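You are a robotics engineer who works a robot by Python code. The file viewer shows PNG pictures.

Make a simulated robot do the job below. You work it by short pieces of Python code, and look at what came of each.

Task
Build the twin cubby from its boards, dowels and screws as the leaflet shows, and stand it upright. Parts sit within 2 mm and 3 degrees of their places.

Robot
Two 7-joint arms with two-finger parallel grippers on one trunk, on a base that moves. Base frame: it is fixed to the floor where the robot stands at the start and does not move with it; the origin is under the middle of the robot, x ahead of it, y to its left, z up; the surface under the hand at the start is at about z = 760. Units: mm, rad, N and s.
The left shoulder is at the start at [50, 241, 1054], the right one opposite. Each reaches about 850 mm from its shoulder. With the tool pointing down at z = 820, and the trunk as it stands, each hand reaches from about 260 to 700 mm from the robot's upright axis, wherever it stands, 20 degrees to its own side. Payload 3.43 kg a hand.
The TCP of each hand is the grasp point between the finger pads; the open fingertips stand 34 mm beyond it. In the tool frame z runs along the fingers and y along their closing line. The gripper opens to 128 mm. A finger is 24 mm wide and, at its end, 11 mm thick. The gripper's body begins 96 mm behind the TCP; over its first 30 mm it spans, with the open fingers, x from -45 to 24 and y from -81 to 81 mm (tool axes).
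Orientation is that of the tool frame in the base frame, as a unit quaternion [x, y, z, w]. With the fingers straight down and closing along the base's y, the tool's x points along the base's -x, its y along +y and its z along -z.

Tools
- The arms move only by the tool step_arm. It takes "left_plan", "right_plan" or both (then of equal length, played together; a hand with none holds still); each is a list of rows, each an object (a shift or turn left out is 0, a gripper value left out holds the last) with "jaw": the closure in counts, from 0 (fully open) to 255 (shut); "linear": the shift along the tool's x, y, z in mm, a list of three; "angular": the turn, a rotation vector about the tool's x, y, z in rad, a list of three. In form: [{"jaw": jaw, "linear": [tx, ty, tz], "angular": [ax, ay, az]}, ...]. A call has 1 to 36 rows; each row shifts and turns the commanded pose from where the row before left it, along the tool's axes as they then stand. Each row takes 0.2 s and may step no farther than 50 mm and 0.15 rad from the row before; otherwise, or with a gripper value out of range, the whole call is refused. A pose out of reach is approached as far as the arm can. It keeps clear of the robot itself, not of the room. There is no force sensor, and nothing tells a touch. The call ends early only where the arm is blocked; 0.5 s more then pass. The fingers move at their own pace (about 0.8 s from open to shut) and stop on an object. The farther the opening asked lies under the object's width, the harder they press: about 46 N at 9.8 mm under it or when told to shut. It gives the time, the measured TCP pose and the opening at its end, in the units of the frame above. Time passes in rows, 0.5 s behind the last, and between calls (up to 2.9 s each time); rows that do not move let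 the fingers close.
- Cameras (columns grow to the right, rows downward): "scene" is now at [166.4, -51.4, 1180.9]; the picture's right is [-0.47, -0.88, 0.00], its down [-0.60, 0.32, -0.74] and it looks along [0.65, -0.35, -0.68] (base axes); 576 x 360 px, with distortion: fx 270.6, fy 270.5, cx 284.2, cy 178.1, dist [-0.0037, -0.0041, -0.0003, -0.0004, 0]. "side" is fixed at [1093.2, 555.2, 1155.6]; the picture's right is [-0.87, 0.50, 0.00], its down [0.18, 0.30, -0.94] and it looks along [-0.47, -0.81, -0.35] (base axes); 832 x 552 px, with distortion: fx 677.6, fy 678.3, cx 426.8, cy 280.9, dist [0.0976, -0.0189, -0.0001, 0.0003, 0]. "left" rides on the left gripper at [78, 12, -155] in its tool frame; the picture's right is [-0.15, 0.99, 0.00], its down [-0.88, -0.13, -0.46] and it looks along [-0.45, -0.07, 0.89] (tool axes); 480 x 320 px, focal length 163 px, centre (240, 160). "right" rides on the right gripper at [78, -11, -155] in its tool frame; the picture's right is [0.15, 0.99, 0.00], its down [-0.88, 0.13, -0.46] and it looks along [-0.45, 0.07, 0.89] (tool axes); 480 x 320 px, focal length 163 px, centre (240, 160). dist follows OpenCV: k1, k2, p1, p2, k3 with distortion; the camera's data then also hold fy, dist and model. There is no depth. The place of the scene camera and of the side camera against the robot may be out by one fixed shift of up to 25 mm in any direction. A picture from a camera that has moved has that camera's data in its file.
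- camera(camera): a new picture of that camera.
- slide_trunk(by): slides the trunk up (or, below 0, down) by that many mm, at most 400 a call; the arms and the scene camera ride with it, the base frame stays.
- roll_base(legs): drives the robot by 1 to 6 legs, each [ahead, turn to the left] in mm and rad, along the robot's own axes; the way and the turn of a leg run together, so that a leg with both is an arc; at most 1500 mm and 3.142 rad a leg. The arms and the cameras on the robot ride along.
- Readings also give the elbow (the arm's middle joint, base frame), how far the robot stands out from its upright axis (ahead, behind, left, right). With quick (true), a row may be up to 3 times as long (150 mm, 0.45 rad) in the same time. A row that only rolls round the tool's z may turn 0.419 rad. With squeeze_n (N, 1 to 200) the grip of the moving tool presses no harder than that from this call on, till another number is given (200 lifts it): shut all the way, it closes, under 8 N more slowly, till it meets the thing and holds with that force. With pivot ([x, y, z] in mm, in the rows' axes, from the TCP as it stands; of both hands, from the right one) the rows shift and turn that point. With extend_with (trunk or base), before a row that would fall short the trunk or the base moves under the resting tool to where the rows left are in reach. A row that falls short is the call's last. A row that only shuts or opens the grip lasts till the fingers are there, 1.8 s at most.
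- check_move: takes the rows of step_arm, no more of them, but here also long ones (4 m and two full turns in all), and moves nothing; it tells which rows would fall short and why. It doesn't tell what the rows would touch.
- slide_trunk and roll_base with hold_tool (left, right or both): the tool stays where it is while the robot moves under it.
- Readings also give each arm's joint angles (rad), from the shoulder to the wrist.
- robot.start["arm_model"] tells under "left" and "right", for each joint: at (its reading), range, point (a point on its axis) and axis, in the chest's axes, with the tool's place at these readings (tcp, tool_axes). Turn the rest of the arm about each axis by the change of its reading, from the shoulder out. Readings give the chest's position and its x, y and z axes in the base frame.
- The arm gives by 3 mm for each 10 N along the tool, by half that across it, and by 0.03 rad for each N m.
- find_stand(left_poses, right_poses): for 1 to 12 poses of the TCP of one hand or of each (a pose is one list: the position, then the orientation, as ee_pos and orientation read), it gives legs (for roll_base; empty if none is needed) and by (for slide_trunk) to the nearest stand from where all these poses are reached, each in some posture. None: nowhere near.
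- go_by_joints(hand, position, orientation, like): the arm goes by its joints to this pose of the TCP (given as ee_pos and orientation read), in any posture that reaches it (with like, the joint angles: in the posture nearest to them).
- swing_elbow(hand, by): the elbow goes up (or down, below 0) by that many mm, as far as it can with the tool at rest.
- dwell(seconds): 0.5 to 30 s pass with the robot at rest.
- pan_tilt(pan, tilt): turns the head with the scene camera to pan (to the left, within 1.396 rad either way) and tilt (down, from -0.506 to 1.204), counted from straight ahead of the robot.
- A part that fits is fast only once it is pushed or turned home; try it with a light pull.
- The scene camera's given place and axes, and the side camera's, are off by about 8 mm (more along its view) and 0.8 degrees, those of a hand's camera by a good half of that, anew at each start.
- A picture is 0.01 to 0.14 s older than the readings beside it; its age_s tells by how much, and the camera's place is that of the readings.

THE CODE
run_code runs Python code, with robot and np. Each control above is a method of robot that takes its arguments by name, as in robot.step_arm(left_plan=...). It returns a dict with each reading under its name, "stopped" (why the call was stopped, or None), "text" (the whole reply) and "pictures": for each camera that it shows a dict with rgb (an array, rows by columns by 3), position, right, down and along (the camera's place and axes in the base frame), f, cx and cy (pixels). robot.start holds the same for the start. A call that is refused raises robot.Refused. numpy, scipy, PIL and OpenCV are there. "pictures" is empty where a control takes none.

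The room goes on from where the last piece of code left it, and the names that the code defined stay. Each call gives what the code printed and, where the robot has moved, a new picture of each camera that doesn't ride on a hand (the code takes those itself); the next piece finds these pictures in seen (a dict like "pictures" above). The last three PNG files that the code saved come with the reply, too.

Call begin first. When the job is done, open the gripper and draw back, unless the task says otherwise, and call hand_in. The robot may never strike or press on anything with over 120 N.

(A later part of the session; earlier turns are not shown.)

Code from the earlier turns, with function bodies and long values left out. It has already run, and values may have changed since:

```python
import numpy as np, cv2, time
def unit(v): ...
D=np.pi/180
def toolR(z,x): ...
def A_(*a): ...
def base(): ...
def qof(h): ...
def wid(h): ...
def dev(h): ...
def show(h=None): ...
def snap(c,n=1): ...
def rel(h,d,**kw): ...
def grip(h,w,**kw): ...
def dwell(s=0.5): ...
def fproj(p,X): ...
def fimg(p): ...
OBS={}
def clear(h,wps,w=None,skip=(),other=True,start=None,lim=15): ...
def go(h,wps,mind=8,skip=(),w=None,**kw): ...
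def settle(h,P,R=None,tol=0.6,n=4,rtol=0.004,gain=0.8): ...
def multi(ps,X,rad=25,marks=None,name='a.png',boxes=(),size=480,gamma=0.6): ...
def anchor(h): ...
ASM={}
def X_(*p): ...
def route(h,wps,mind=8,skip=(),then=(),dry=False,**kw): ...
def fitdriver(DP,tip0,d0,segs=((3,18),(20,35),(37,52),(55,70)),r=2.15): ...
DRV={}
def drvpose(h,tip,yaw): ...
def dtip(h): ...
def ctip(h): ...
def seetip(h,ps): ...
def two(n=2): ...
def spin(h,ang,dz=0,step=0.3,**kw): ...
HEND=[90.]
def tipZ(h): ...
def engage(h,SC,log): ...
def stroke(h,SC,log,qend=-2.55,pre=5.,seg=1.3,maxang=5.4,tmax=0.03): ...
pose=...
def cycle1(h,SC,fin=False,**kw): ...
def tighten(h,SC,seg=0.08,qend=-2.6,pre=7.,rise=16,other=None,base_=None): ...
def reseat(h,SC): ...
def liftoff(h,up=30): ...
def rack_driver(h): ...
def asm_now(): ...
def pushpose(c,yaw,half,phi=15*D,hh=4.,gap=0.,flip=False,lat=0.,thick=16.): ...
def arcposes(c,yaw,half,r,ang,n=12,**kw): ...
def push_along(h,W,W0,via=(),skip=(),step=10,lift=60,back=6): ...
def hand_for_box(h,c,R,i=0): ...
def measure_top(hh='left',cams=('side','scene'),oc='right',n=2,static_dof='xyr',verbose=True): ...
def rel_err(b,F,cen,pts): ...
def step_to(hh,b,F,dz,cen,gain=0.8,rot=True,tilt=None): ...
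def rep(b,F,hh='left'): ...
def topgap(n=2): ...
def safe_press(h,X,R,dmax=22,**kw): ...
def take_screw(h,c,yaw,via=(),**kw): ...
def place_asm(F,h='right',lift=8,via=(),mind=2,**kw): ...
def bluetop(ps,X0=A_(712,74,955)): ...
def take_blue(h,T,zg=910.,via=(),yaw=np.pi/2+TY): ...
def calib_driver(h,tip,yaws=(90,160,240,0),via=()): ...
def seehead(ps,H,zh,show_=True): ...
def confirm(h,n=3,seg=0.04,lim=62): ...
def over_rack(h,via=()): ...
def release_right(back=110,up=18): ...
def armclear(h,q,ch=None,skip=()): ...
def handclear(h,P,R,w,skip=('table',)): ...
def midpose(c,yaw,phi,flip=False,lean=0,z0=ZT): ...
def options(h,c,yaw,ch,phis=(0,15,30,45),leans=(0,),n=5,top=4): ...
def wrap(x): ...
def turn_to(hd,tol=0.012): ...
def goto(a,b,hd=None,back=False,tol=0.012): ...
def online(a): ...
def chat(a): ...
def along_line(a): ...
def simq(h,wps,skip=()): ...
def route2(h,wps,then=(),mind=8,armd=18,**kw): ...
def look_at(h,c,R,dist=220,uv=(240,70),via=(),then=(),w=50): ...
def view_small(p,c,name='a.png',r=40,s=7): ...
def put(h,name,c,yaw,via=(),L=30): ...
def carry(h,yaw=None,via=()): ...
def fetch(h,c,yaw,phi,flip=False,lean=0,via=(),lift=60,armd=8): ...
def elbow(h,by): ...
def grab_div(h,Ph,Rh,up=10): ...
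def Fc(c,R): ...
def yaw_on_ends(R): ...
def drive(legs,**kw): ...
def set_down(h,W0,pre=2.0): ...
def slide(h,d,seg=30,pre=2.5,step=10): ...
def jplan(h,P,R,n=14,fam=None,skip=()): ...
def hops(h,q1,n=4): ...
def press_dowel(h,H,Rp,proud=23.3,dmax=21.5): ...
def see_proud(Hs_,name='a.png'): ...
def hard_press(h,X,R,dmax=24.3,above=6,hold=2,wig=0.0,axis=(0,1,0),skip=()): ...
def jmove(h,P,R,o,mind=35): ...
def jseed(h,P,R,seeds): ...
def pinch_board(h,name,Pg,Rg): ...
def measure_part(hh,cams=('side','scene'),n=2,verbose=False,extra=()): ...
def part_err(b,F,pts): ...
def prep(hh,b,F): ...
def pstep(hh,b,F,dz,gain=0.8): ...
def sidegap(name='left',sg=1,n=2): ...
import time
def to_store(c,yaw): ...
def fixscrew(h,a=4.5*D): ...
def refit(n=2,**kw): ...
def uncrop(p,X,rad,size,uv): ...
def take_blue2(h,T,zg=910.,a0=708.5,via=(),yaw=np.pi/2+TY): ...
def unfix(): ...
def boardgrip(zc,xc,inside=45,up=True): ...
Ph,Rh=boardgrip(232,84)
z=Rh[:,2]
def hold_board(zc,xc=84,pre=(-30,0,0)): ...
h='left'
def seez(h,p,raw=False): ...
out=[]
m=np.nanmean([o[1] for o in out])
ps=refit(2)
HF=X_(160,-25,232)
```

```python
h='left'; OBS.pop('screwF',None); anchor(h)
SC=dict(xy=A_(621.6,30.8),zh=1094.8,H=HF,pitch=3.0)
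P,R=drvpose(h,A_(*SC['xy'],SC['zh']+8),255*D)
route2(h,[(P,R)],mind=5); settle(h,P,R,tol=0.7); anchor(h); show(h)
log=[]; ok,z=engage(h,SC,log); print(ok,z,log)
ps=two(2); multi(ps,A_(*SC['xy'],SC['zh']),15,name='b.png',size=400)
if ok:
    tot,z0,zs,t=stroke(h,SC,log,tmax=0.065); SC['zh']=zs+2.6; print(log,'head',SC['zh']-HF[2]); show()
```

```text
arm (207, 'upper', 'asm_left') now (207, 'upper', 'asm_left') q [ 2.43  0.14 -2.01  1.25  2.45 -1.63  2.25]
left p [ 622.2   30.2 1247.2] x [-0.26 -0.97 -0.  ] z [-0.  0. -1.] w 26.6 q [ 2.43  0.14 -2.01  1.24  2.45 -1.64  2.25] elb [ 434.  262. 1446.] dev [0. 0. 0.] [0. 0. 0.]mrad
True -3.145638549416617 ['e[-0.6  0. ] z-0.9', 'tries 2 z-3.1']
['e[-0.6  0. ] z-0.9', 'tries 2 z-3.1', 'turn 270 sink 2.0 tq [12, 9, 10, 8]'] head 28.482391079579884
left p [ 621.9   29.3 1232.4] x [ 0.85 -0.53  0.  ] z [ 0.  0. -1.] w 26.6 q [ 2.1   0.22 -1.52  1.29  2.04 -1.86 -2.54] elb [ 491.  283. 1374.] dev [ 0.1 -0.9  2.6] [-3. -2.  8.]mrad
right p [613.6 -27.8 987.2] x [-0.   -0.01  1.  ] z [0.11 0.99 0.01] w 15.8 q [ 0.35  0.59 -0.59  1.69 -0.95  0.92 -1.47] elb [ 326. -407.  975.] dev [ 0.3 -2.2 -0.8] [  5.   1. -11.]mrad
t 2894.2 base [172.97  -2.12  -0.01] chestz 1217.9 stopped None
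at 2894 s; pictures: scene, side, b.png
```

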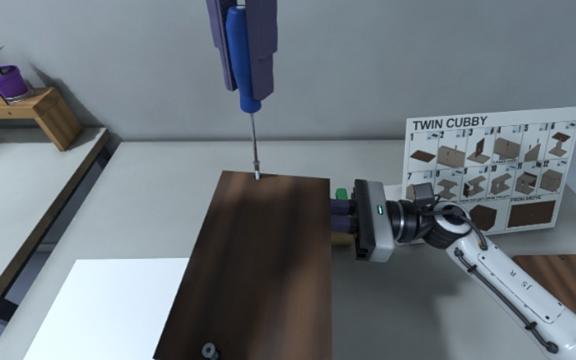

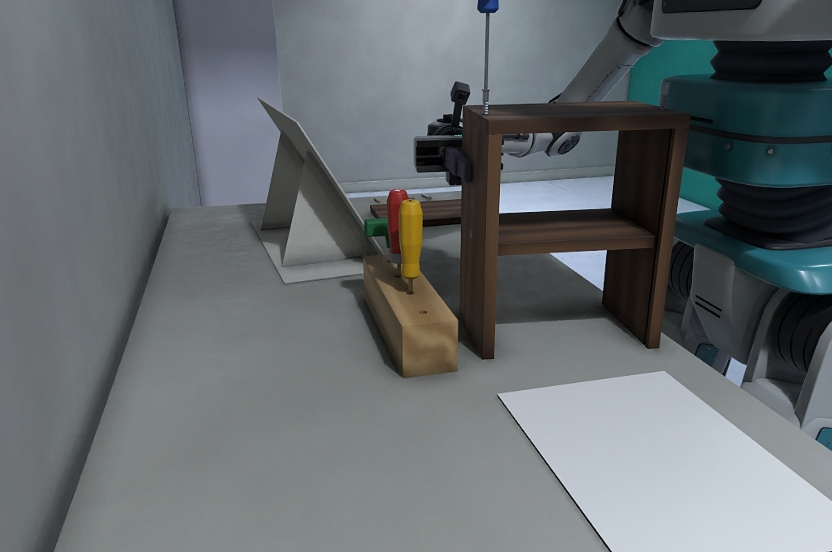

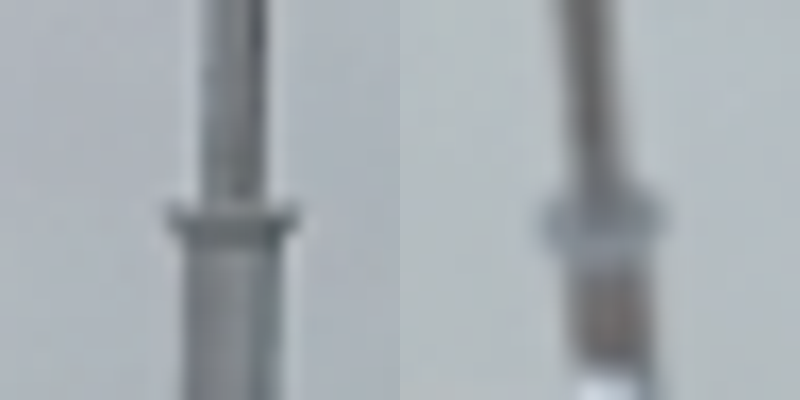

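```python
h='left'; ps=two(2); t=seetip(h,ps); print(t,SC['xy']); SC['xy']=t[:2]
t0=time.time()
for i in range(5):
    cycle1(h,SC,tmax=0.065)
    if time.time()-t0>330: break
print(time.time()-t0); show()
ps=two(2); multi(ps,A_(*SC['xy'],SC['zh']-8),22,name='b.png',size=400,marks=[A_(*SC['xy'],SC['zh'])])
```

```text
[ 620.43   30.69 1087.83] [621.6  30.8]
['e[0.4 0.2] z0.3', 'tries 1 z-2.5', 'turn 261 sink 2.0 tq [14, 11, 20, 13]'] head 26.5 [620.1  31. ]
['e[-0.2  0.2] z-2.6', 'tries 0 z-2.6', 'turn 243 sink 2.0 tq [12, 9, 10, 13]'] head 24.6 [620.2  31.4]
['e[ 0.  -0.5] z-2.6', 'tries 0 z-2.6', 'turn 243 sink 2.1 tq [11, 11, 12, 14]'] head 22.4 [620.2  31.3]
['e[-0.3  0.4] z-2.6', 'tries 0 z-2.6', 'turn 242 sink 1.8 tq [15, 17, 18, 23]'] head 20.6 [620.1  31.4]
334.58632731437683
left p [ 620.9   30.7 1224.4] x [ 0.84 -0.54  0.01] z [ 0.   -0.01 -1.  ] w 26.6 q [ 2.08  0.24 -1.51  1.33  2.02 -1.84 -2.53] elb [ 492.  292. 1368.] dev [ 0.7 -0.3  4.7] [-7. -6. 23.]mrad
right p [614.3 -26.7 987.8] x [-0. -0.  1.] z [0.11 0.99 0.  ] w 15.8 q [ 0.35  0.59 -0.6   1.7  -0.96  0.92 -1.46] elb [ 326. -407.  980.] dev [ 1.  -1.1 -0.2] [-0.  2. -8.]mrad
t 2983.8 base [172.97  -2.12  -0.01] chestz 1218.4 stopped None
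at 2984 s; pictures: scene, side, b.png
```

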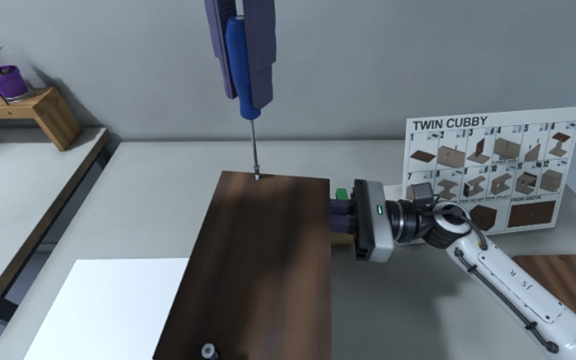

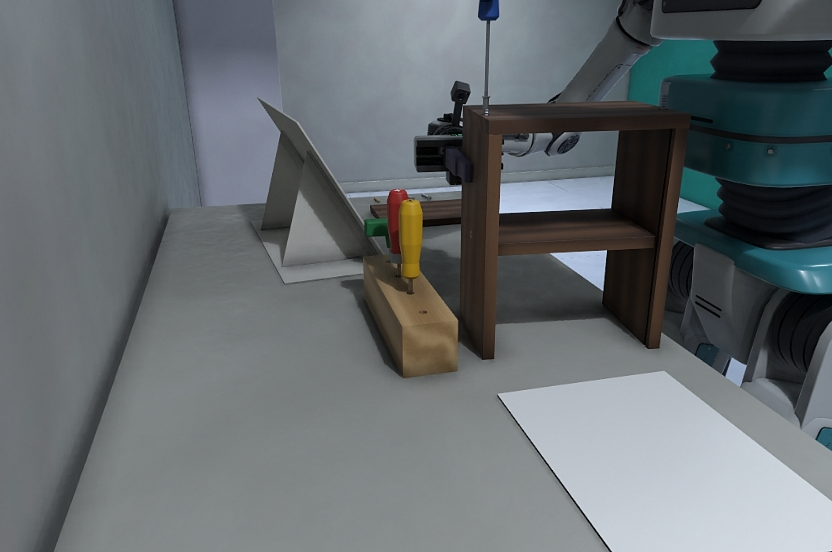

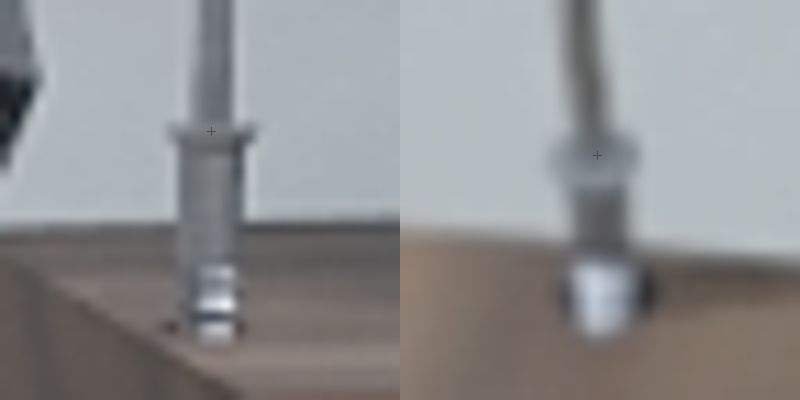

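```python
def run_cycles(tlim=330,stop=3.6,tmax=0.065):
    h='left'; t0=time.time()
    while SC['zh']-SC['H'][2]>stop and time.time()-t0<tlim: cycle1(h,SC,tmax=tmax)
    print('real',round(time.time()-t0)); show()
    ps=two(2); multi(ps,A_(*SC['xy'],SC['zh']-4),20,name='b.png',size=400,marks=[A_(*SC['xy'],SC['zh'])])
run_cycles(360)
```

```text
['e[-0.1 -0. ] z-2.6', 'tries 0 z-2.6', 'turn 244 sink 2.0 tq [13, 9, 12, 12]'] head 18.5 [620.   31.5]
['e[ 0.2 -0.3] z-2.2', 'tries 0 z-2.2', 'turn 242 sink 2.1 tq [20, 14, 19, 16]'] head 16.5 [620.1  31.5]
['e[-0.2  0.3] z-2.6', 'tries 0 z-2.6', 'turn 243 sink 1.9 tq [21, 24, 20, 24]'] head 14.5 [620.2  31.7]
['e[-0.4  0. ] z-2.6', 'tries 0 z-2.6', 'turn 244 sink 1.9 tq [24, 29, 29, 21]'] head 12.6 [620.3  31.5]
['e[0.2 0.3] z-2.6', 'tries 0 z-2.6', 'turn 243 sink 2.1 tq [28, 31, 34, 28]'] head 10.4 [620.3  31.5]
['e[-0.1  0.5] z-2.5', 'tries 0 z-2.5', 'turn 243 sink 2.0 tq [25, 18, 21, 19]'] head 8.5 [620.3  31.4]
real 432
left p [ 620.5   29.7 1211.2] x [ 0.82 -0.57  0.  ] z [ 0.  0. -1.] w 26.8 q [ 2.03  0.24 -1.47  1.36  1.97 -1.85 -2.54] elb [ 501.  288. 1357.] dev [-0.3 -0.7  6.1] [ 3. -5. 19.]mrad
right p [612.8 -27.4 987.1] x [-0. -0.  1.] z [0.12 0.99 0.  ] w 15.8 q [ 0.34  0.59 -0.59  1.7  -0.96  0.91 -1.46] elb [ 326. -408.  977.] dev [-0.4 -1.8 -0.9] [ -0.   2. -18.]mrad
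t 3114.3 base [173.    -2.21  -0.01] chestz 1219.0 stopped None
at 3114 s; pictures: scene, side, b.png
```

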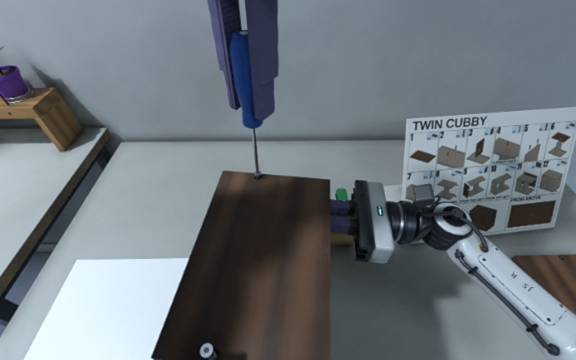

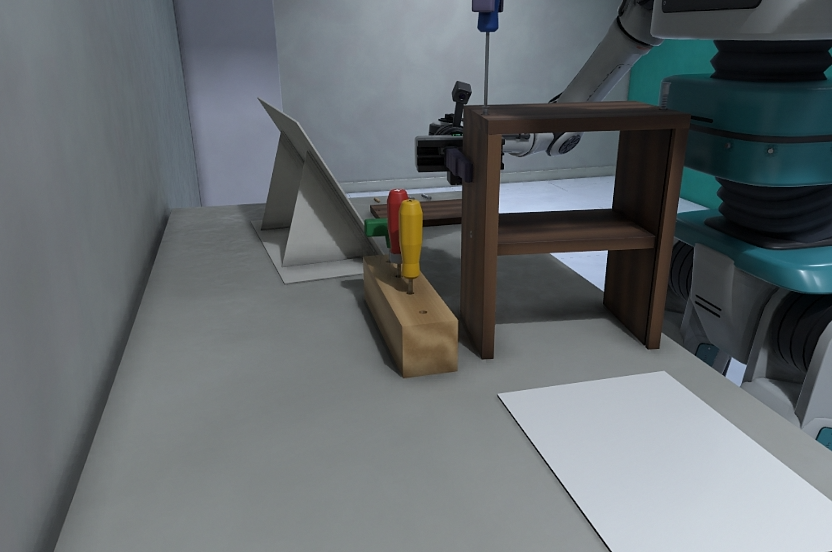

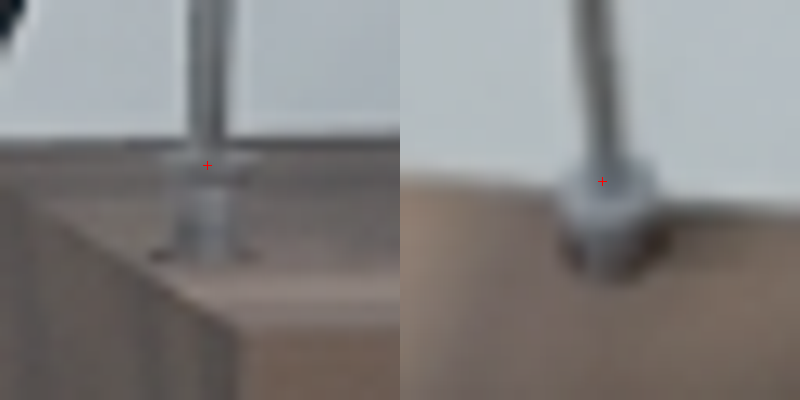

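```python
run_cycles(360,stop=3.0,tmax=0.058)
```

```text
['e[-0.1 -0.6] z-2.6', 'tries 0 z-2.6', 'turn 243 sink 2.1 tq [30, 30, 30, 37]'] head 6.4 [620.4  31.5]
['e[ 0.4 -0.2] z-2.6', 'tries 0 z-2.6', 'turn 244 sink 1.9 tq [25, 26, 26, 34]'] head 4.5 [620.4  31.3]
['e[-0.3  0.2] z-2.5', 'tries 0 z-2.5', 'turn 244 sink 2.0 tq [34, 33, 36, 37]'] head 2.5 [620.4  31.3]
real 247
left p [ 620.7   31.1 1203.6] x [ 0.82 -0.58  0.01] z [ 0.01 -0.   -1.  ] w 27.1 q [ 2.01  0.26 -1.48  1.39  1.96 -1.83 -2.54] elb [ 502.  295. 1354.] dev [1.1 1.1 3.9] [-7. -6. 37.]mrad
right p [613.9 -26.6 987.5] x [ 0. -0.  1.] z [0.11 0.99 0.  ] w 15.8 q [ 0.35  0.59 -0.6   1.69 -0.96  0.92 -1.47] elb [ 327. -410.  977.] dev [ 0.6 -1.  -0.5] [ -1.   3. -11.]mrad
t 3184.4 base [172.97  -2.12  -0.01] chestz 1220.1 stopped None
at 3184 s; pictures: scene, side, b.png
```

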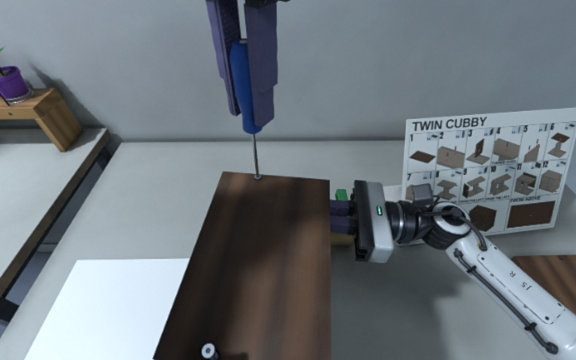

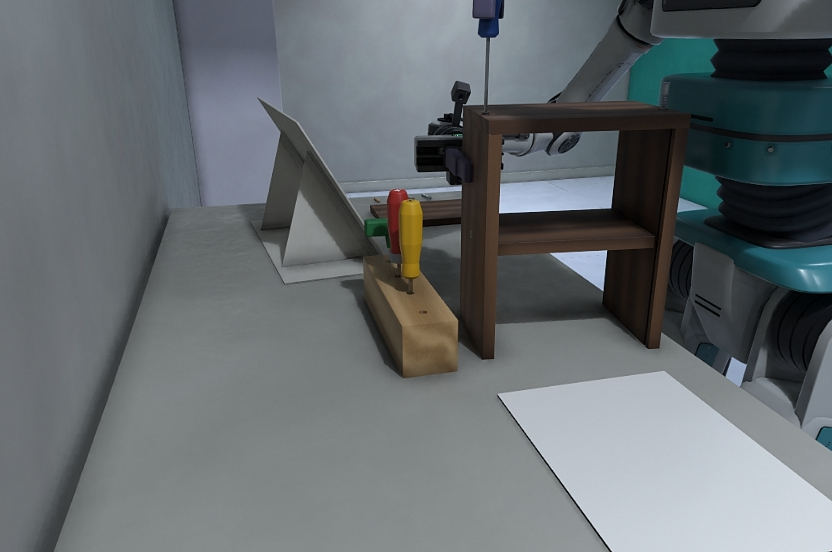

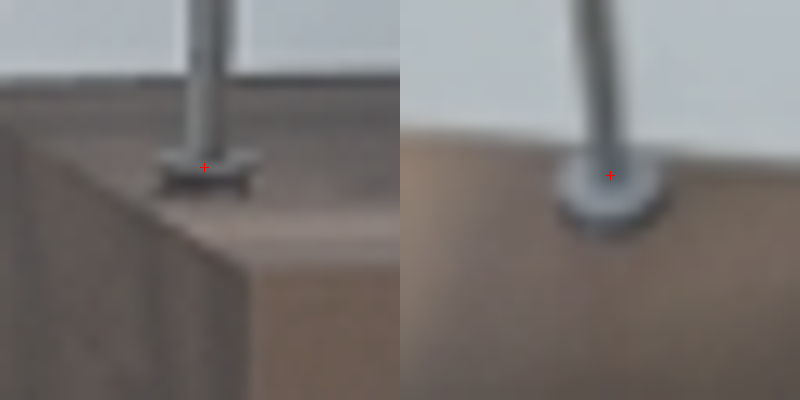

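```python
h='left'; cycle1(h,SC,tmax=0.055)
reseat(h,SC); done=tighten(h,SC,other='right',base_=42)
ps=two(2); multi(ps,A_(*SC['xy'],SC['zh']),20,name='b.png',size=400,marks=[A_(*SC['xy'],SC['zh'])]); show()
```

```text
['e[-0.   0.4] z-2.4', 'tries 0 z-2.4', 'turn 243 sink 2.2 tq [40, 30, 33, 33]'] head 0.4 [620.4  31.4]
['e[-0.1  0.1] z-2.3', 'tries 0 z-2.3']
w 26.7 27.6 tq [38, 42, 36, 38, 36, 45, 36, 41, 43, 36, 38, 39, 41, 45] other [-14, -13, -16, -13, -14, -15] z [-0.08] head -0.05 True
left p [ 619.    31.8 1200. ] x [-0.82  0.58 -0.  ] z [ 0. -0. -1.] w 27.6 q [ 2.25  0.24 -1.82  1.39  2.22 -1.63  0.49] elb [ 469.  291. 1408.] dev [-0.3 -0.3  4.8] [ 1. -1. 45.]mrad
right p [613.  -26.5 986.9] x [-0. -0.  1.] z [0.11 0.99 0.  ] w 15.8 q [ 0.34  0.59 -0.59  1.7  -0.96  0.91 -1.46] elb [ 324. -409.  974.] dev [-0.3 -0.8 -1.1] [  1.   1. -15.]mrad
t 3228.6 base [172.97  -2.12  -0.01] chestz 1218.8 stopped None
at 3229 s; pictures: scene, side, b.png
```

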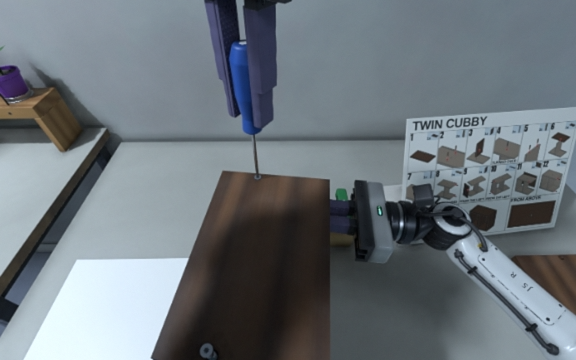

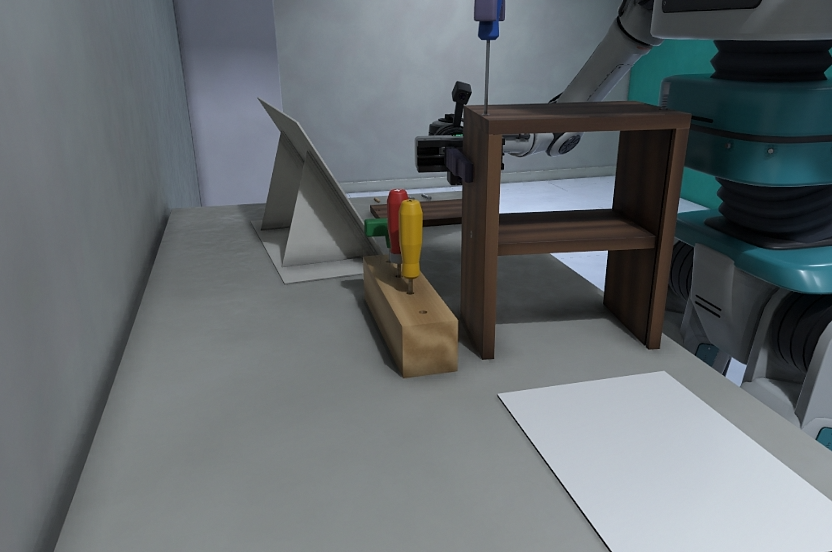

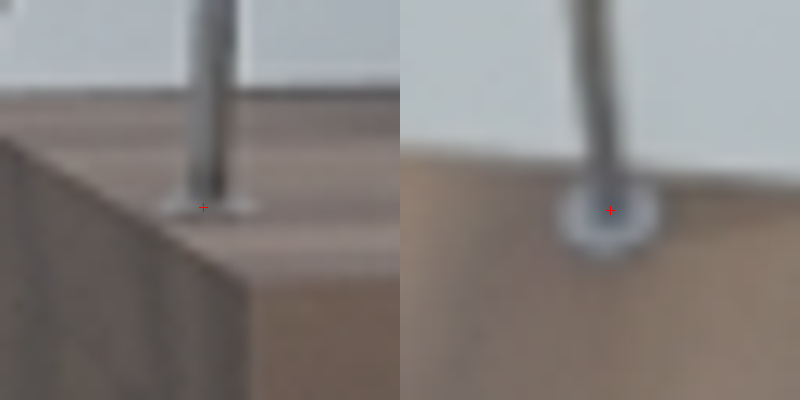

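```python
def tighten2(h,SC,n=24,seg=0.07,lim=60,wlim=28.3,qend=-2.6):
    z0=tipZ(h); out=[]; done=False
    for i in range(n):
        if qof(h)[6]-qend<0.1: break
        spin(h,-seg,dz=seg*3/6.283,step=0.1); out.append((round(dev(h)[1][2]*1000),wid(h),round(dev('right')[1][2]*1000))+((round(tipZ(h)-z0,2),) if i%4==3 else ()))
        if out[-1][0]>lim or wid(h)>wlim: done=True; break
    z=tipZ(h); SC['zh']=z+2.6; print([tuple(float(x) for x in o) for o in out],'head %.2f'%(SC['zh']-SC['H'][2]),done); return done
tighten2('left',SC)
ps=two(2); multi(ps,A_(*SC['xy'],SC['zh']),20,name='b.png',size=400,marks=[A_(*SC['xy'],SC['zh'])])
```

```text
[(38.0, 27.6, -14.0), (40.0, 27.6, -16.0), (40.0, 28.2, -15.0), (36.0, 28.1, -16.0, -0.16), (43.0, 28.2, -16.0), (37.0, 28.4, -16.0)] head -0.27 True
at 3232 s; pictures: scene, side, b.png
```

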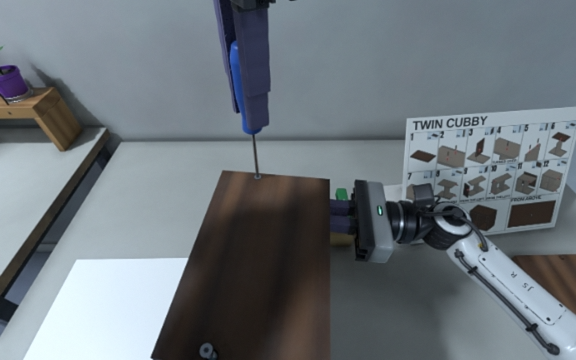

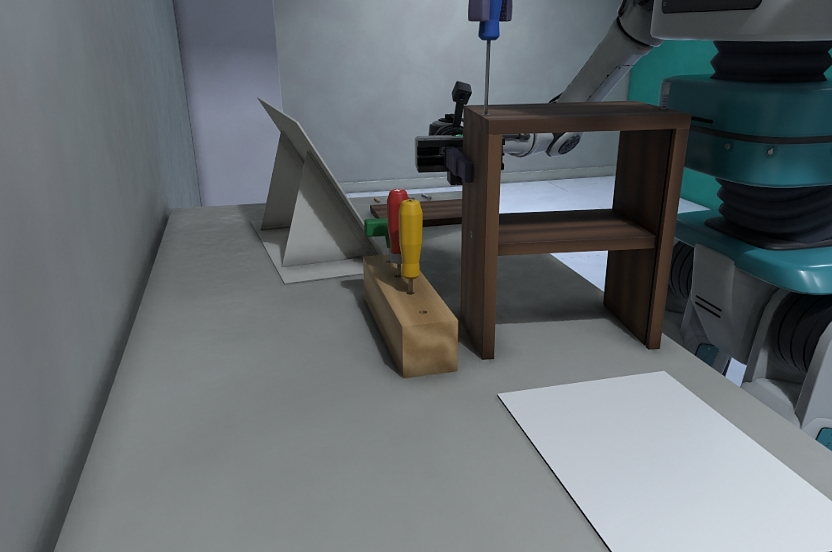

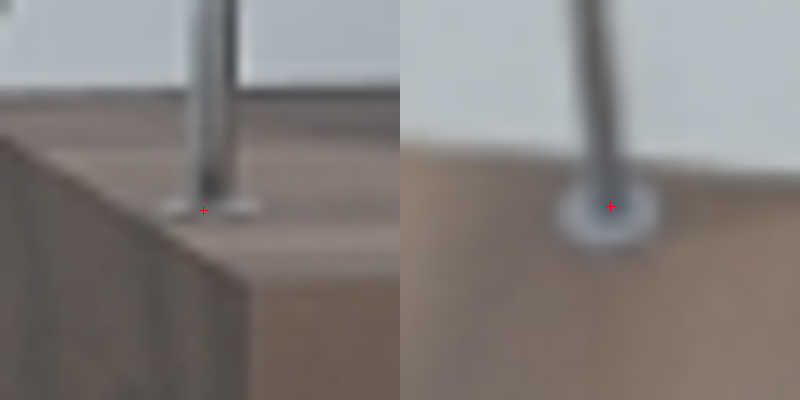

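```python
h='left'
for i in range(4):
    spin(h,0.06,step=0.1); print(round(dev(h)[1][2]*1000),wid(h))
    if wid(h)<26.9: break
done=tighten2(h,SC,n=16,seg=0.12); show(h)
ps=two(2); multi(ps,A_(*SC['xy'],SC['zh']),20,name='b.png',size=400,marks=[A_(*SC['xy'],SC['zh'])])
```

```text
-3 28.4
-6 27.9
-7 28.0
-9 27.4
[(29.0, 27.0, -15.0), (40.0, 27.0, -15.0), (41.0, 27.0, -13.0), (39.0, 27.1, -20.0, -0.19), (44.0, 27.5, -22.0), (45.0, 28.1, -24.0), (36.0, 28.0, -23.0), (44.0, 28.3, -26.0, -0.44), (41.0, 28.7, -26.0)] head -0.75 True
left p [ 616.3   30.3 1200.9] x [0.3  0.95 0.  ] z [ 0.01 -0.   -1.  ] w 28.7 q [ 2.13  0.26 -1.64  1.41  2.08 -1.72 -0.7 ] elb [ 486.  295. 1379.] dev [-3.6 -2.3  6.4] [ -1. -11.  41.]mrad
at 3241 s; pictures: scene, side, b.png
```

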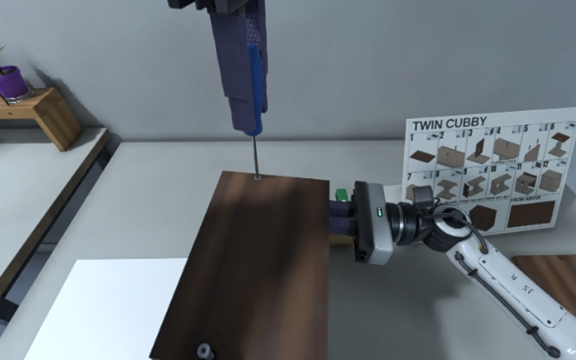

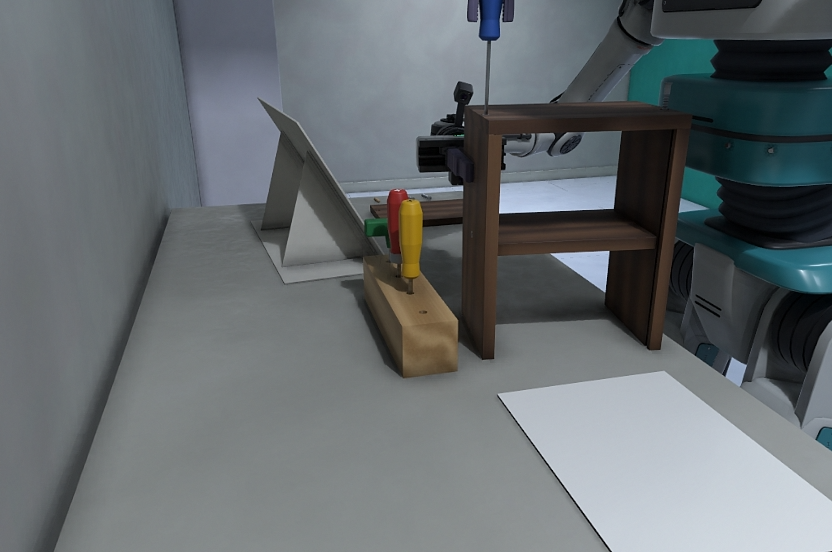

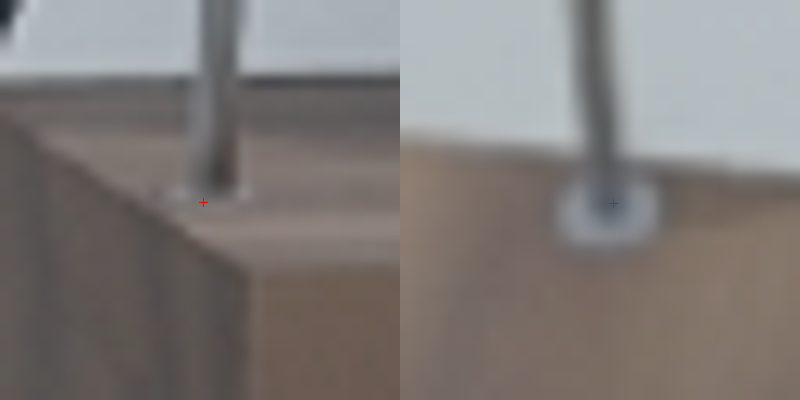

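```python
h='left'
def ease(h):
    o=[]
    for i in range(6):
        spin(h,0.06,step=0.1); o.append((round(dev(h)[1][2]*1000),wid(h)))
        if wid(h)<27.0 or o[-1][0]<-20: break
    lat=(dtip(h)-ctip(h))[:2]; rel(h,(*(lat*0.8),0)); print('ease',o,lat.round(1),dev(h)[0].round(1),wid(h))
ease(h)
done=tighten2(h,SC,n=12,seg=0.1,wlim=28.8); show(h)
ps=two(2); multi(ps,A_(*SC['xy'],SC['zh']),20,name='b.png',size=400,marks=[A_(*SC['xy'],SC['zh'])])
```

```text
ease [(4, 28.6), (-6, 28.3), (-7, 28.2), (-15, 28.3), (-12, 27.0), (-15, 26.6)] [-0.5 -2.8] [-0.6 -1.1  6. ] 26.6
[(-1.0, 26.6, -13.0), (33.0, 26.4, -13.0), (50.0, 26.5, -27.0), (57.0, 27.2, -29.0, -0.11), (48.0, 28.3, -31.0), (41.0, 29.7, -35.0)] head -0.77 True
left p [ 618.1   29.5 1199.4] x [0.52 0.85 0.  ] z [ 0. -0. -1.] w 29.7 q [ 2.09  0.26 -1.6   1.4   2.05 -1.75 -0.93] elb [ 492.  294. 1367.] dev [-1.6 -0.9  5.2] [-2.  0. 41.]mrad
at 3249 s; pictures: scene, side, b.png
```

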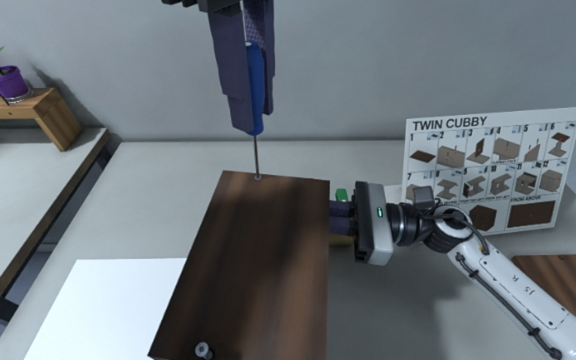

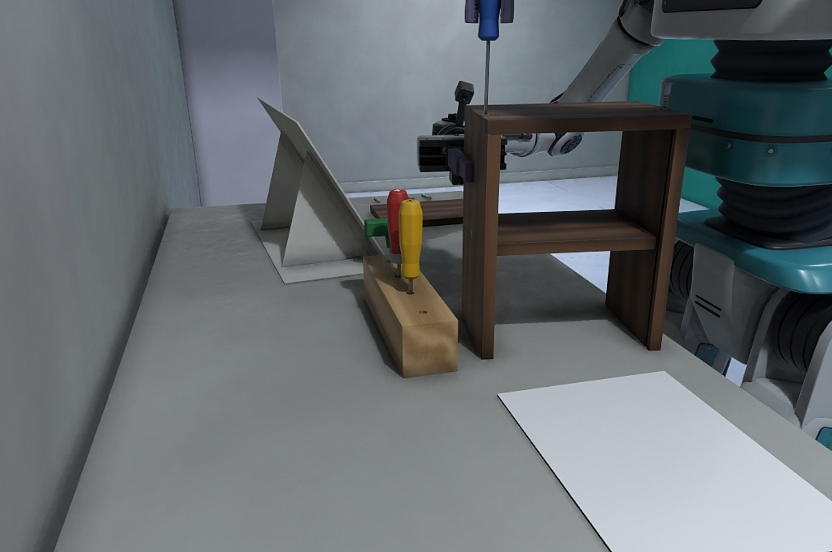

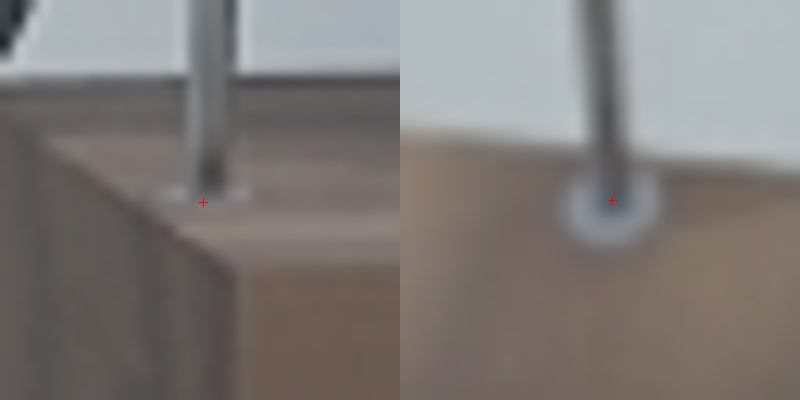

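```python
h='left'; ease(h); spin(h,-0.04,step=0.1); print(dev(h)[1][2]); liftoff(h,up=45); show(h)
ps=refit(2); HF=X_(160,-25,232)
multi([snap('side',4),snap('scene',4)],HF,15,name='b.png',size=400,marks=[HF])
h='right'; release_right(back=125,up=0); ps=refit(1)
```

```text
ease [(-1, 29.7), (-3, 29.7), (-4, 29.1), (-17, 29.0), (-21, 28.5)] [-1.6  0.6] [-1.1 -0.4  5.8] 28.3
0.0012528287382964326
left p [ 617.8   30.5 1246.7] x [0.29 0.96 0.  ] z [ 0.  0. -1.] w 26.4 q [ 2.18  0.21 -1.6   1.27  2.12 -1.83 -0.73] elb [ 477.  287. 1394.] dev [0. 0. 0.] [0. 0. 0.]mrad
fitasm n [469, 138] med 0.13 inl 0.98 dx [-0.2  0.7 -0.   0.   0.  -0.4]
centre [505.9  18.8 903.5] tilt [-0. -0.]
fitasm n [476, 146] med 0.14 inl 0.99 dx [ 0.5 -0.4 -0.  -0.   0.   0.1]
centre [506.4  18.4 903.4] tilt [ 0. -0.]
at 3261 s; pictures: scene, side, b.png
```

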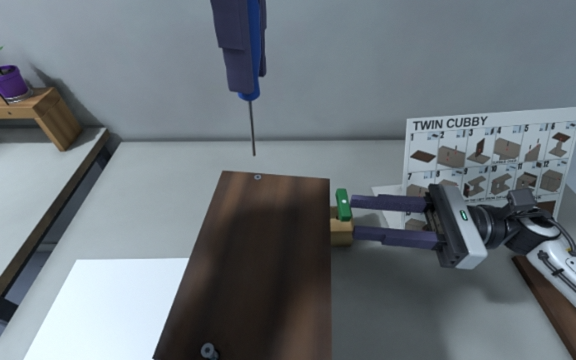

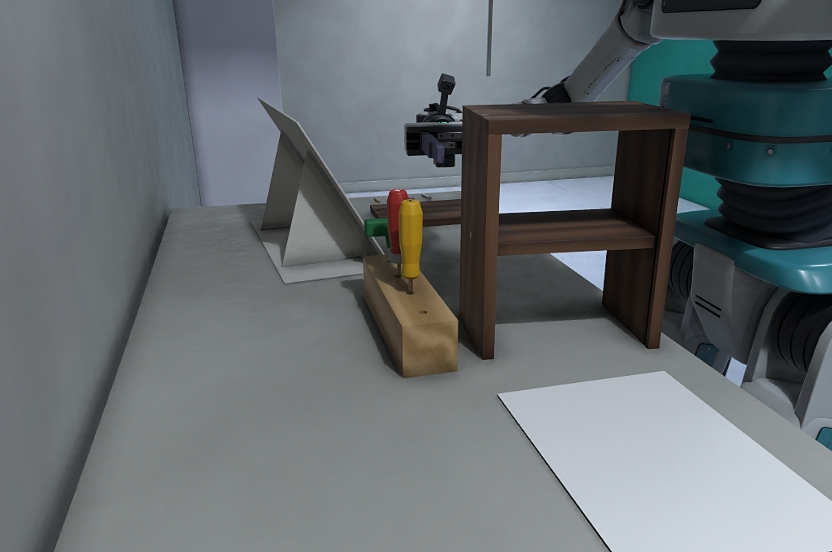

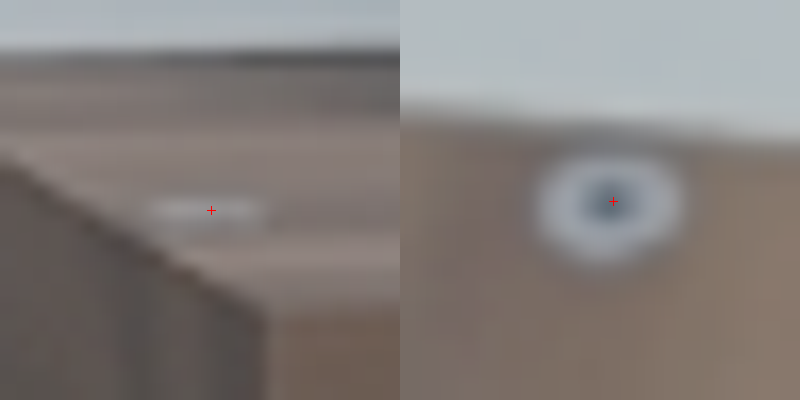

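```python
h='left'; anchor(h); rel(h,(0,15,8)); HN=X_(160,-25,8); OBS['screwN']=(HN+[0,0,15.5],np.eye(3),A_(5,5,15.5)); print(HN)
drive([[-10-base()[0],0]]); show()
ps=refit(1)
hold_board(8,pre=(0,0,0)); dwell(6); ps=refit(2); show('right')
HN=X_(160,-25,8); Xh=seehead(ps,HN,HN[2]+31)
```

```text
[ 397.76   55.23 1063.47]
base [-5.69  2.42 -0.01] 
left p [ 436.9   48.7 1254.4] x [0.28 0.96 0.  ] z [ 0.  0. -1.] w 26.4 q [ 2.19  0.25 -1.6   1.28  2.12 -1.86 -0.75] elb [ 294.  295. 1396.] dev [0. 0. 0.] [0. 0. 0.]mrad
right p [ 421.2 -148.5  989.7] x [-0.  0.  1.] z [ 0.1  1.  -0. ] w 49.8 q [ 0.22  0.8  -0.38  1.64 -0.75  1.17 -1.58] elb [ 106. -460. 1005.] dev [0. 0. 0.] [0. 0. 0.]mrad
t 3263.9 base [-5.69  2.42 -0.01] chestz 1218.5 stopped None
fitasm n [497, 267] med 0.13 inl 0.98 dx [ 0.1 -0.   0.  -0.1  0.1 -0.1]
centre [506.5  18.4 903.4] tilt [0. 0.]
arm (86, 'wrist', 'asm_bottom') now (179, 'wrist', 'table') q [ 0.06  0.84 -0.35  1.83 -0.76  1.04 -1.59]
w 15.7
fitasm n [488, 251] med 0.12 inl 0.98 dx [-1.1 -0.2  0.1  0.  -0.  -0.2]
centre [505.4  18.2 903.5] tilt [0. 0.]
right p [391.3  -4.4 988.5] x [-0.   -0.01  1.  ] z [0.11 0.99 0.01] w 15.7 q [ 0.24  0.62 -0.61  1.86 -1.01  0.81 -1.44] elb [ 120. -412.  971.] dev [-0.9  1.9  0.7] [10. -1.  0.]mrad
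head [ 395.8   54.  1094.6] scene only [ 395.    54.5 1094.6] off hole [-1.1 -1.5 31. ]
at 3278 s; pictures: scene, side, b.png
```

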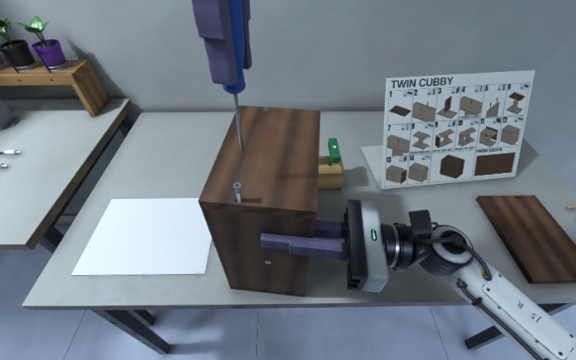

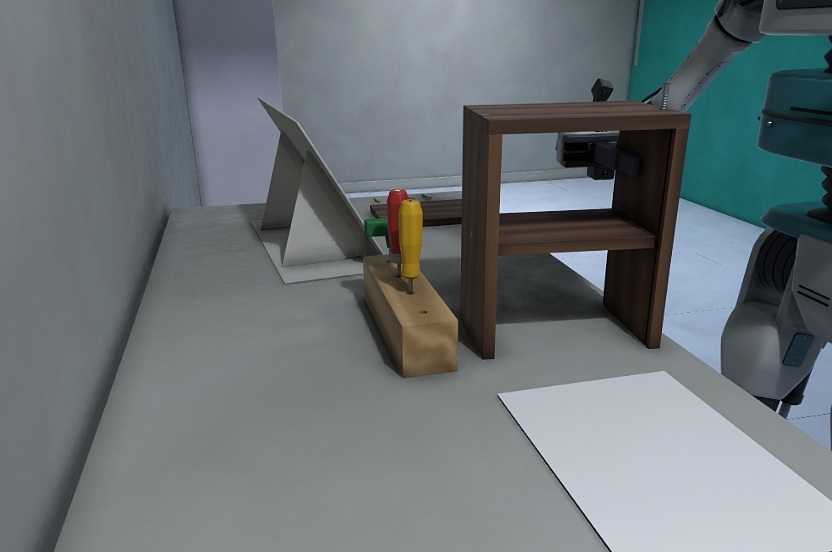

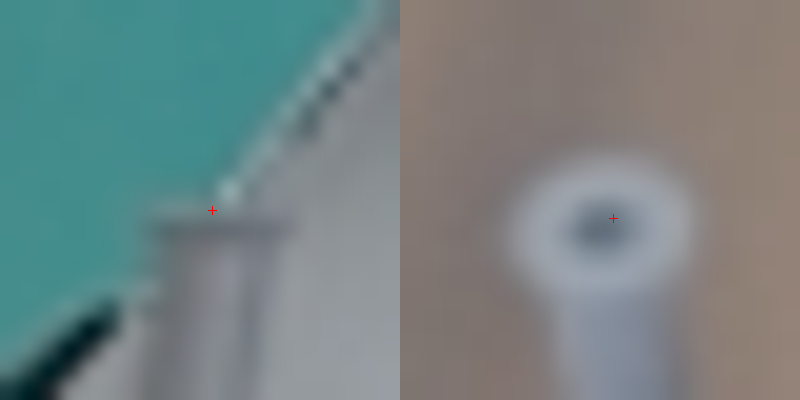

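```python
print(robot.check_move(right_plan=[{'linear':[0,0,0]}])['text'])
elbow('right',-45); show('right')
h='left'; anchor(h)
DP=calib_driver(h,A_(430,95,1088),yaws=(60,-30,130,220)); show(h)
DRV[h]=fitdriver(DP,*DRV[h],segs=((3,16),(17,30),(31,44))); print(DRV[h])
out=[]
for i in range(3):
    p=snap('side',2); out.append((dtip(h)[2].round(1),round(seez(h,p,True),2))); rel(h,(0,0,-3),step=4)
print(out); rel(h,(0,0,25)); anchor(h)
ps=refit(2); HN=X_(160,-25,8); Xh=seehead(ps,HN,HN[2]+30.8)
```

```text
every row is in reach
elbow [  91. -346.  927.] [ 0.1   0.36 -0.31  1.86 -1.31  1.08 -1.29] 
right p [391.3  -4.5 988.5] x [-0.   -0.01  1.  ] z [0.11 0.99 0.01] w 15.7 q [ 0.1   0.36 -0.31  1.86 -1.31  1.08 -1.29] elb [  91. -346.  927.] dev [0. 0. 0.] [0. 0. 0.]mrad
driver [ 2.81  0.66  1.61  0.65  0.1  -0.14] res 0.23 [[0.2, 0.3, 0.2, -0.2, -0.0, -0.1, -0.2, -0.2], [-0.3, -0.2, -0.3, -0.3, 0.1, -0.2, -0.1, 0.0], [0.1, -1.1, 0.0, -0.1, 0.2, 0.3, 0.3, 0.4], [0.4, 0.2, -0.0, 0.9, -0.3, -0.2, -0.1, 0.2]]
(array([  2.81,   0.66, 144.57]), array([0.02, 0.01, 1.  ]))
left p [ 431.    93.7 1231.5] x [-0.77 -0.64  0.  ] z [-0.  0. -1.] w 26.4 q [ 2.48  0.33 -2.08  1.46  2.42 -1.59  1.61] elb [ 239.  326. 1451.] dev [ 0.1 -1.3 -0.6] [ 5.  3. -4.]mrad
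driver [ 3.17  0.16  1.9  -0.98  0.3  -0.  ] res 0.3 [[0.8, 0.6, 0.3, -0.3, -0.2, -0.1], [-0.3, -0.3, -0.3, 0.3, -0.0, 0.2], [-0.4, -0.7, -0.5, 0.2, 0.2, 0.2], [0.2, 0.3, 0.4, -0.9, -0.0, 0.0]]
(array([  3.17,   0.16, 144.57]), array([ 0.02, -0.01,  1.  ]))
[(np.float64(1086.9), nan), (np.float64(1085.0), nan), (np.float64(1081.8), nan)]
fitasm n [507, 259] med 0.12 inl 0.99 dx [-0.2  0.3 -0.   0.  -0.  -0. ]
centre [505.2  18.6 903.5] tilt [0. 0.]
head [ 395.8   54.4 1094.3] scene only [ 394.9   54.9 1094.3] off hole [-1.  -1.4 30.8]
at 3298 s; pictures: scene, side, b.png
```

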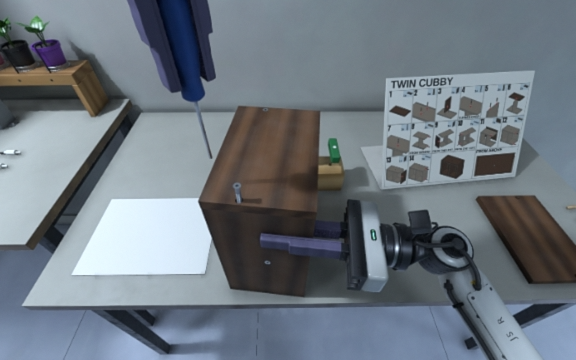

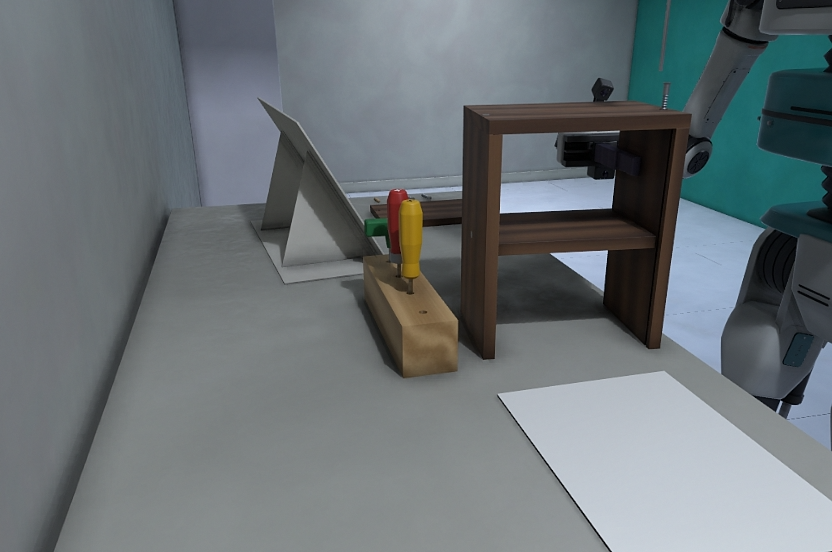

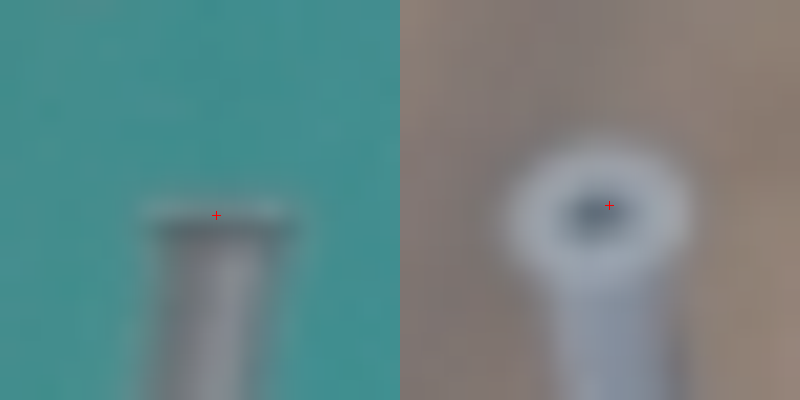

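```python
h='left'; DRV[h]=(A_(2.95,0.45,144.57),unit([0.017,0.002,1]))
def seez(h,p,raw=False):
    P,R=pose(h); t=dtip(h); up=-(R@DRV[h][1]); s=np.arange(78,95,0.1)
    sd=unit(np.cross(up,t-p['position'])); pr=0; im=fimg(p)
    if fproj(p,t+up*90.)[1]<0.3: return t[2] if not raw else np.nan
    for o in(-5,-4.2,4.2,5):
        uv=fproj(p,t+up*s[:,None]+sd*o).astype(np.float32)
        pr=pr+cv2.remap(im,uv[None,:,0],uv[None,:,1],cv2.INTER_CUBIC,borderMode=cv2.BORDER_REPLICATE)[0]/4
    nb=(pr[:,2]-pr[:,1])/(pr[:,2]+pr[:,1]+10); lo,hi=np.median(nb[:30]),np.median(nb[-40:])
    if hi-lo<0.09: return t[2] if not raw else np.nan
    k=int(np.sum(nb<(lo+hi)/2)); r=pr[:,1]; a,b=r[max(0,k-35):max(1,k-25)].mean(),r[min(len(r)-1,k+18):k+28].mean()
    if a-b>25:
        seg=r[max(0,k-25):k+18]; k=max(0,k-25)+np.clip((seg-b)/(a-b),0,1).sum()
    else: k-=5
    sm=s[0]+0.1*k
    return sm if raw else t[2]+sm-HEND[0]
P,R=drvpose(h,A_(412,75,1094),220*D); go(h,[(P,R)],mind=5); out=[]
for i in range(7):
    p=snap('side',1); out.append((float(dtip(h)[2].round(1)),round(float(seez(h,p,True)),2))); rel(h,(0,0,-3),step=4)
print(out); p=snap('side',3); t=dtip(h); multi([p],t+[0,0,45],60,marks=[t,t+[0,0,86.3]],name='a.png',size=700)
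rel(h,(0,0,32)); anchor(h)
```

```text
[(1094.0, nan), (1091.5, 92.09), (1087.6, 92.6), (1084.7, 92.14), (1082.7, 91.82), (1079.0, 91.9), (1076.3, 92.51)]
at 3304 s; pictures: scene, side, a.png
```

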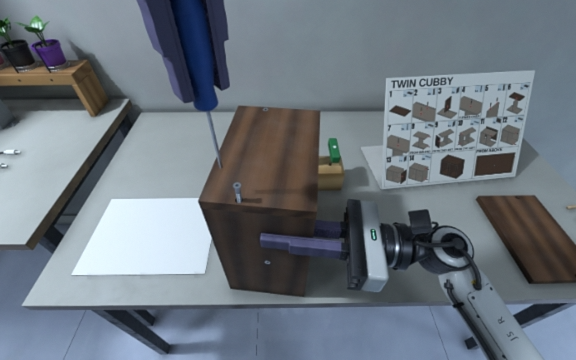

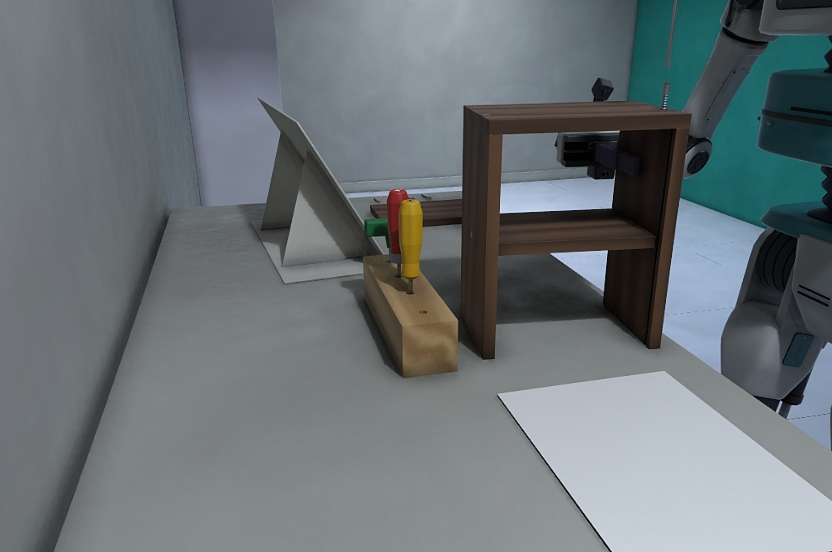

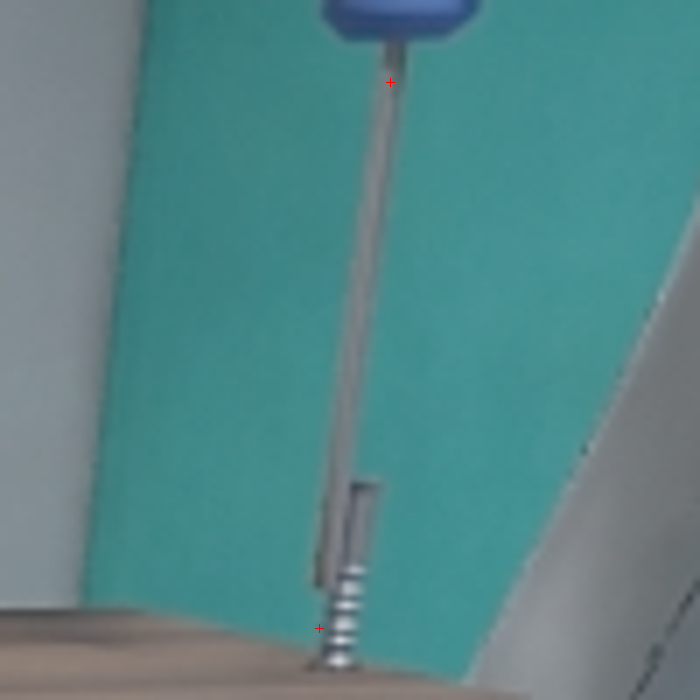

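```python
h='left'; DRV[h]=(A_(2.85,0.45,138.2),DRV[h][1])
P,R=drvpose(h,A_(412,80,1090),220*D); go(h,[(P,R)],mind=5); out=[]
for i in range(4):
    p=snap('side',1); out.append((float(dtip(h)[2].round(1)),round(float(seez(h,p,True)),2))); rel(h,(0,0,-3),step=4)
print(out); p=snap('side',3); t=dtip(h); multi([p],t+[0,0,45],60,marks=[t,t+[0,0,86.3]],name='a.png',size=700)
m=np.nanmean([o[1] for o in out]); DRV[h]=(DRV[h][0]-[0,0,m-HEND[0]],DRV[h][1]); print(DRV[h])
rel(h,(0,0,28)); anchor(h)
ps=refit(2); HN=X_(160,-25,8); Xh=seehead(ps,HN,HN[2]+30.8)
```

```text
[(1088.6, 85.38), (1085.5, 86.49), (1083.0, 85.85), (1081.4, 85.42)]
(array([  2.85,   0.45, 138.7 ]), array([0.02, 0.  , 1.  ]))
fitasm n [503, 264] med 0.12 inl 0.99 dx [0.1 0.  0.  0.  0.  0. ]
centre [505.3  18.6 903.5] tilt [ 0. -0.]
head [ 395.6   54.4 1094.4] scene only [ 395.    54.8 1094.4] off hole [-1.2 -1.4 30.8]
at 3307 s; pictures: scene, side, a.png, b.png
```

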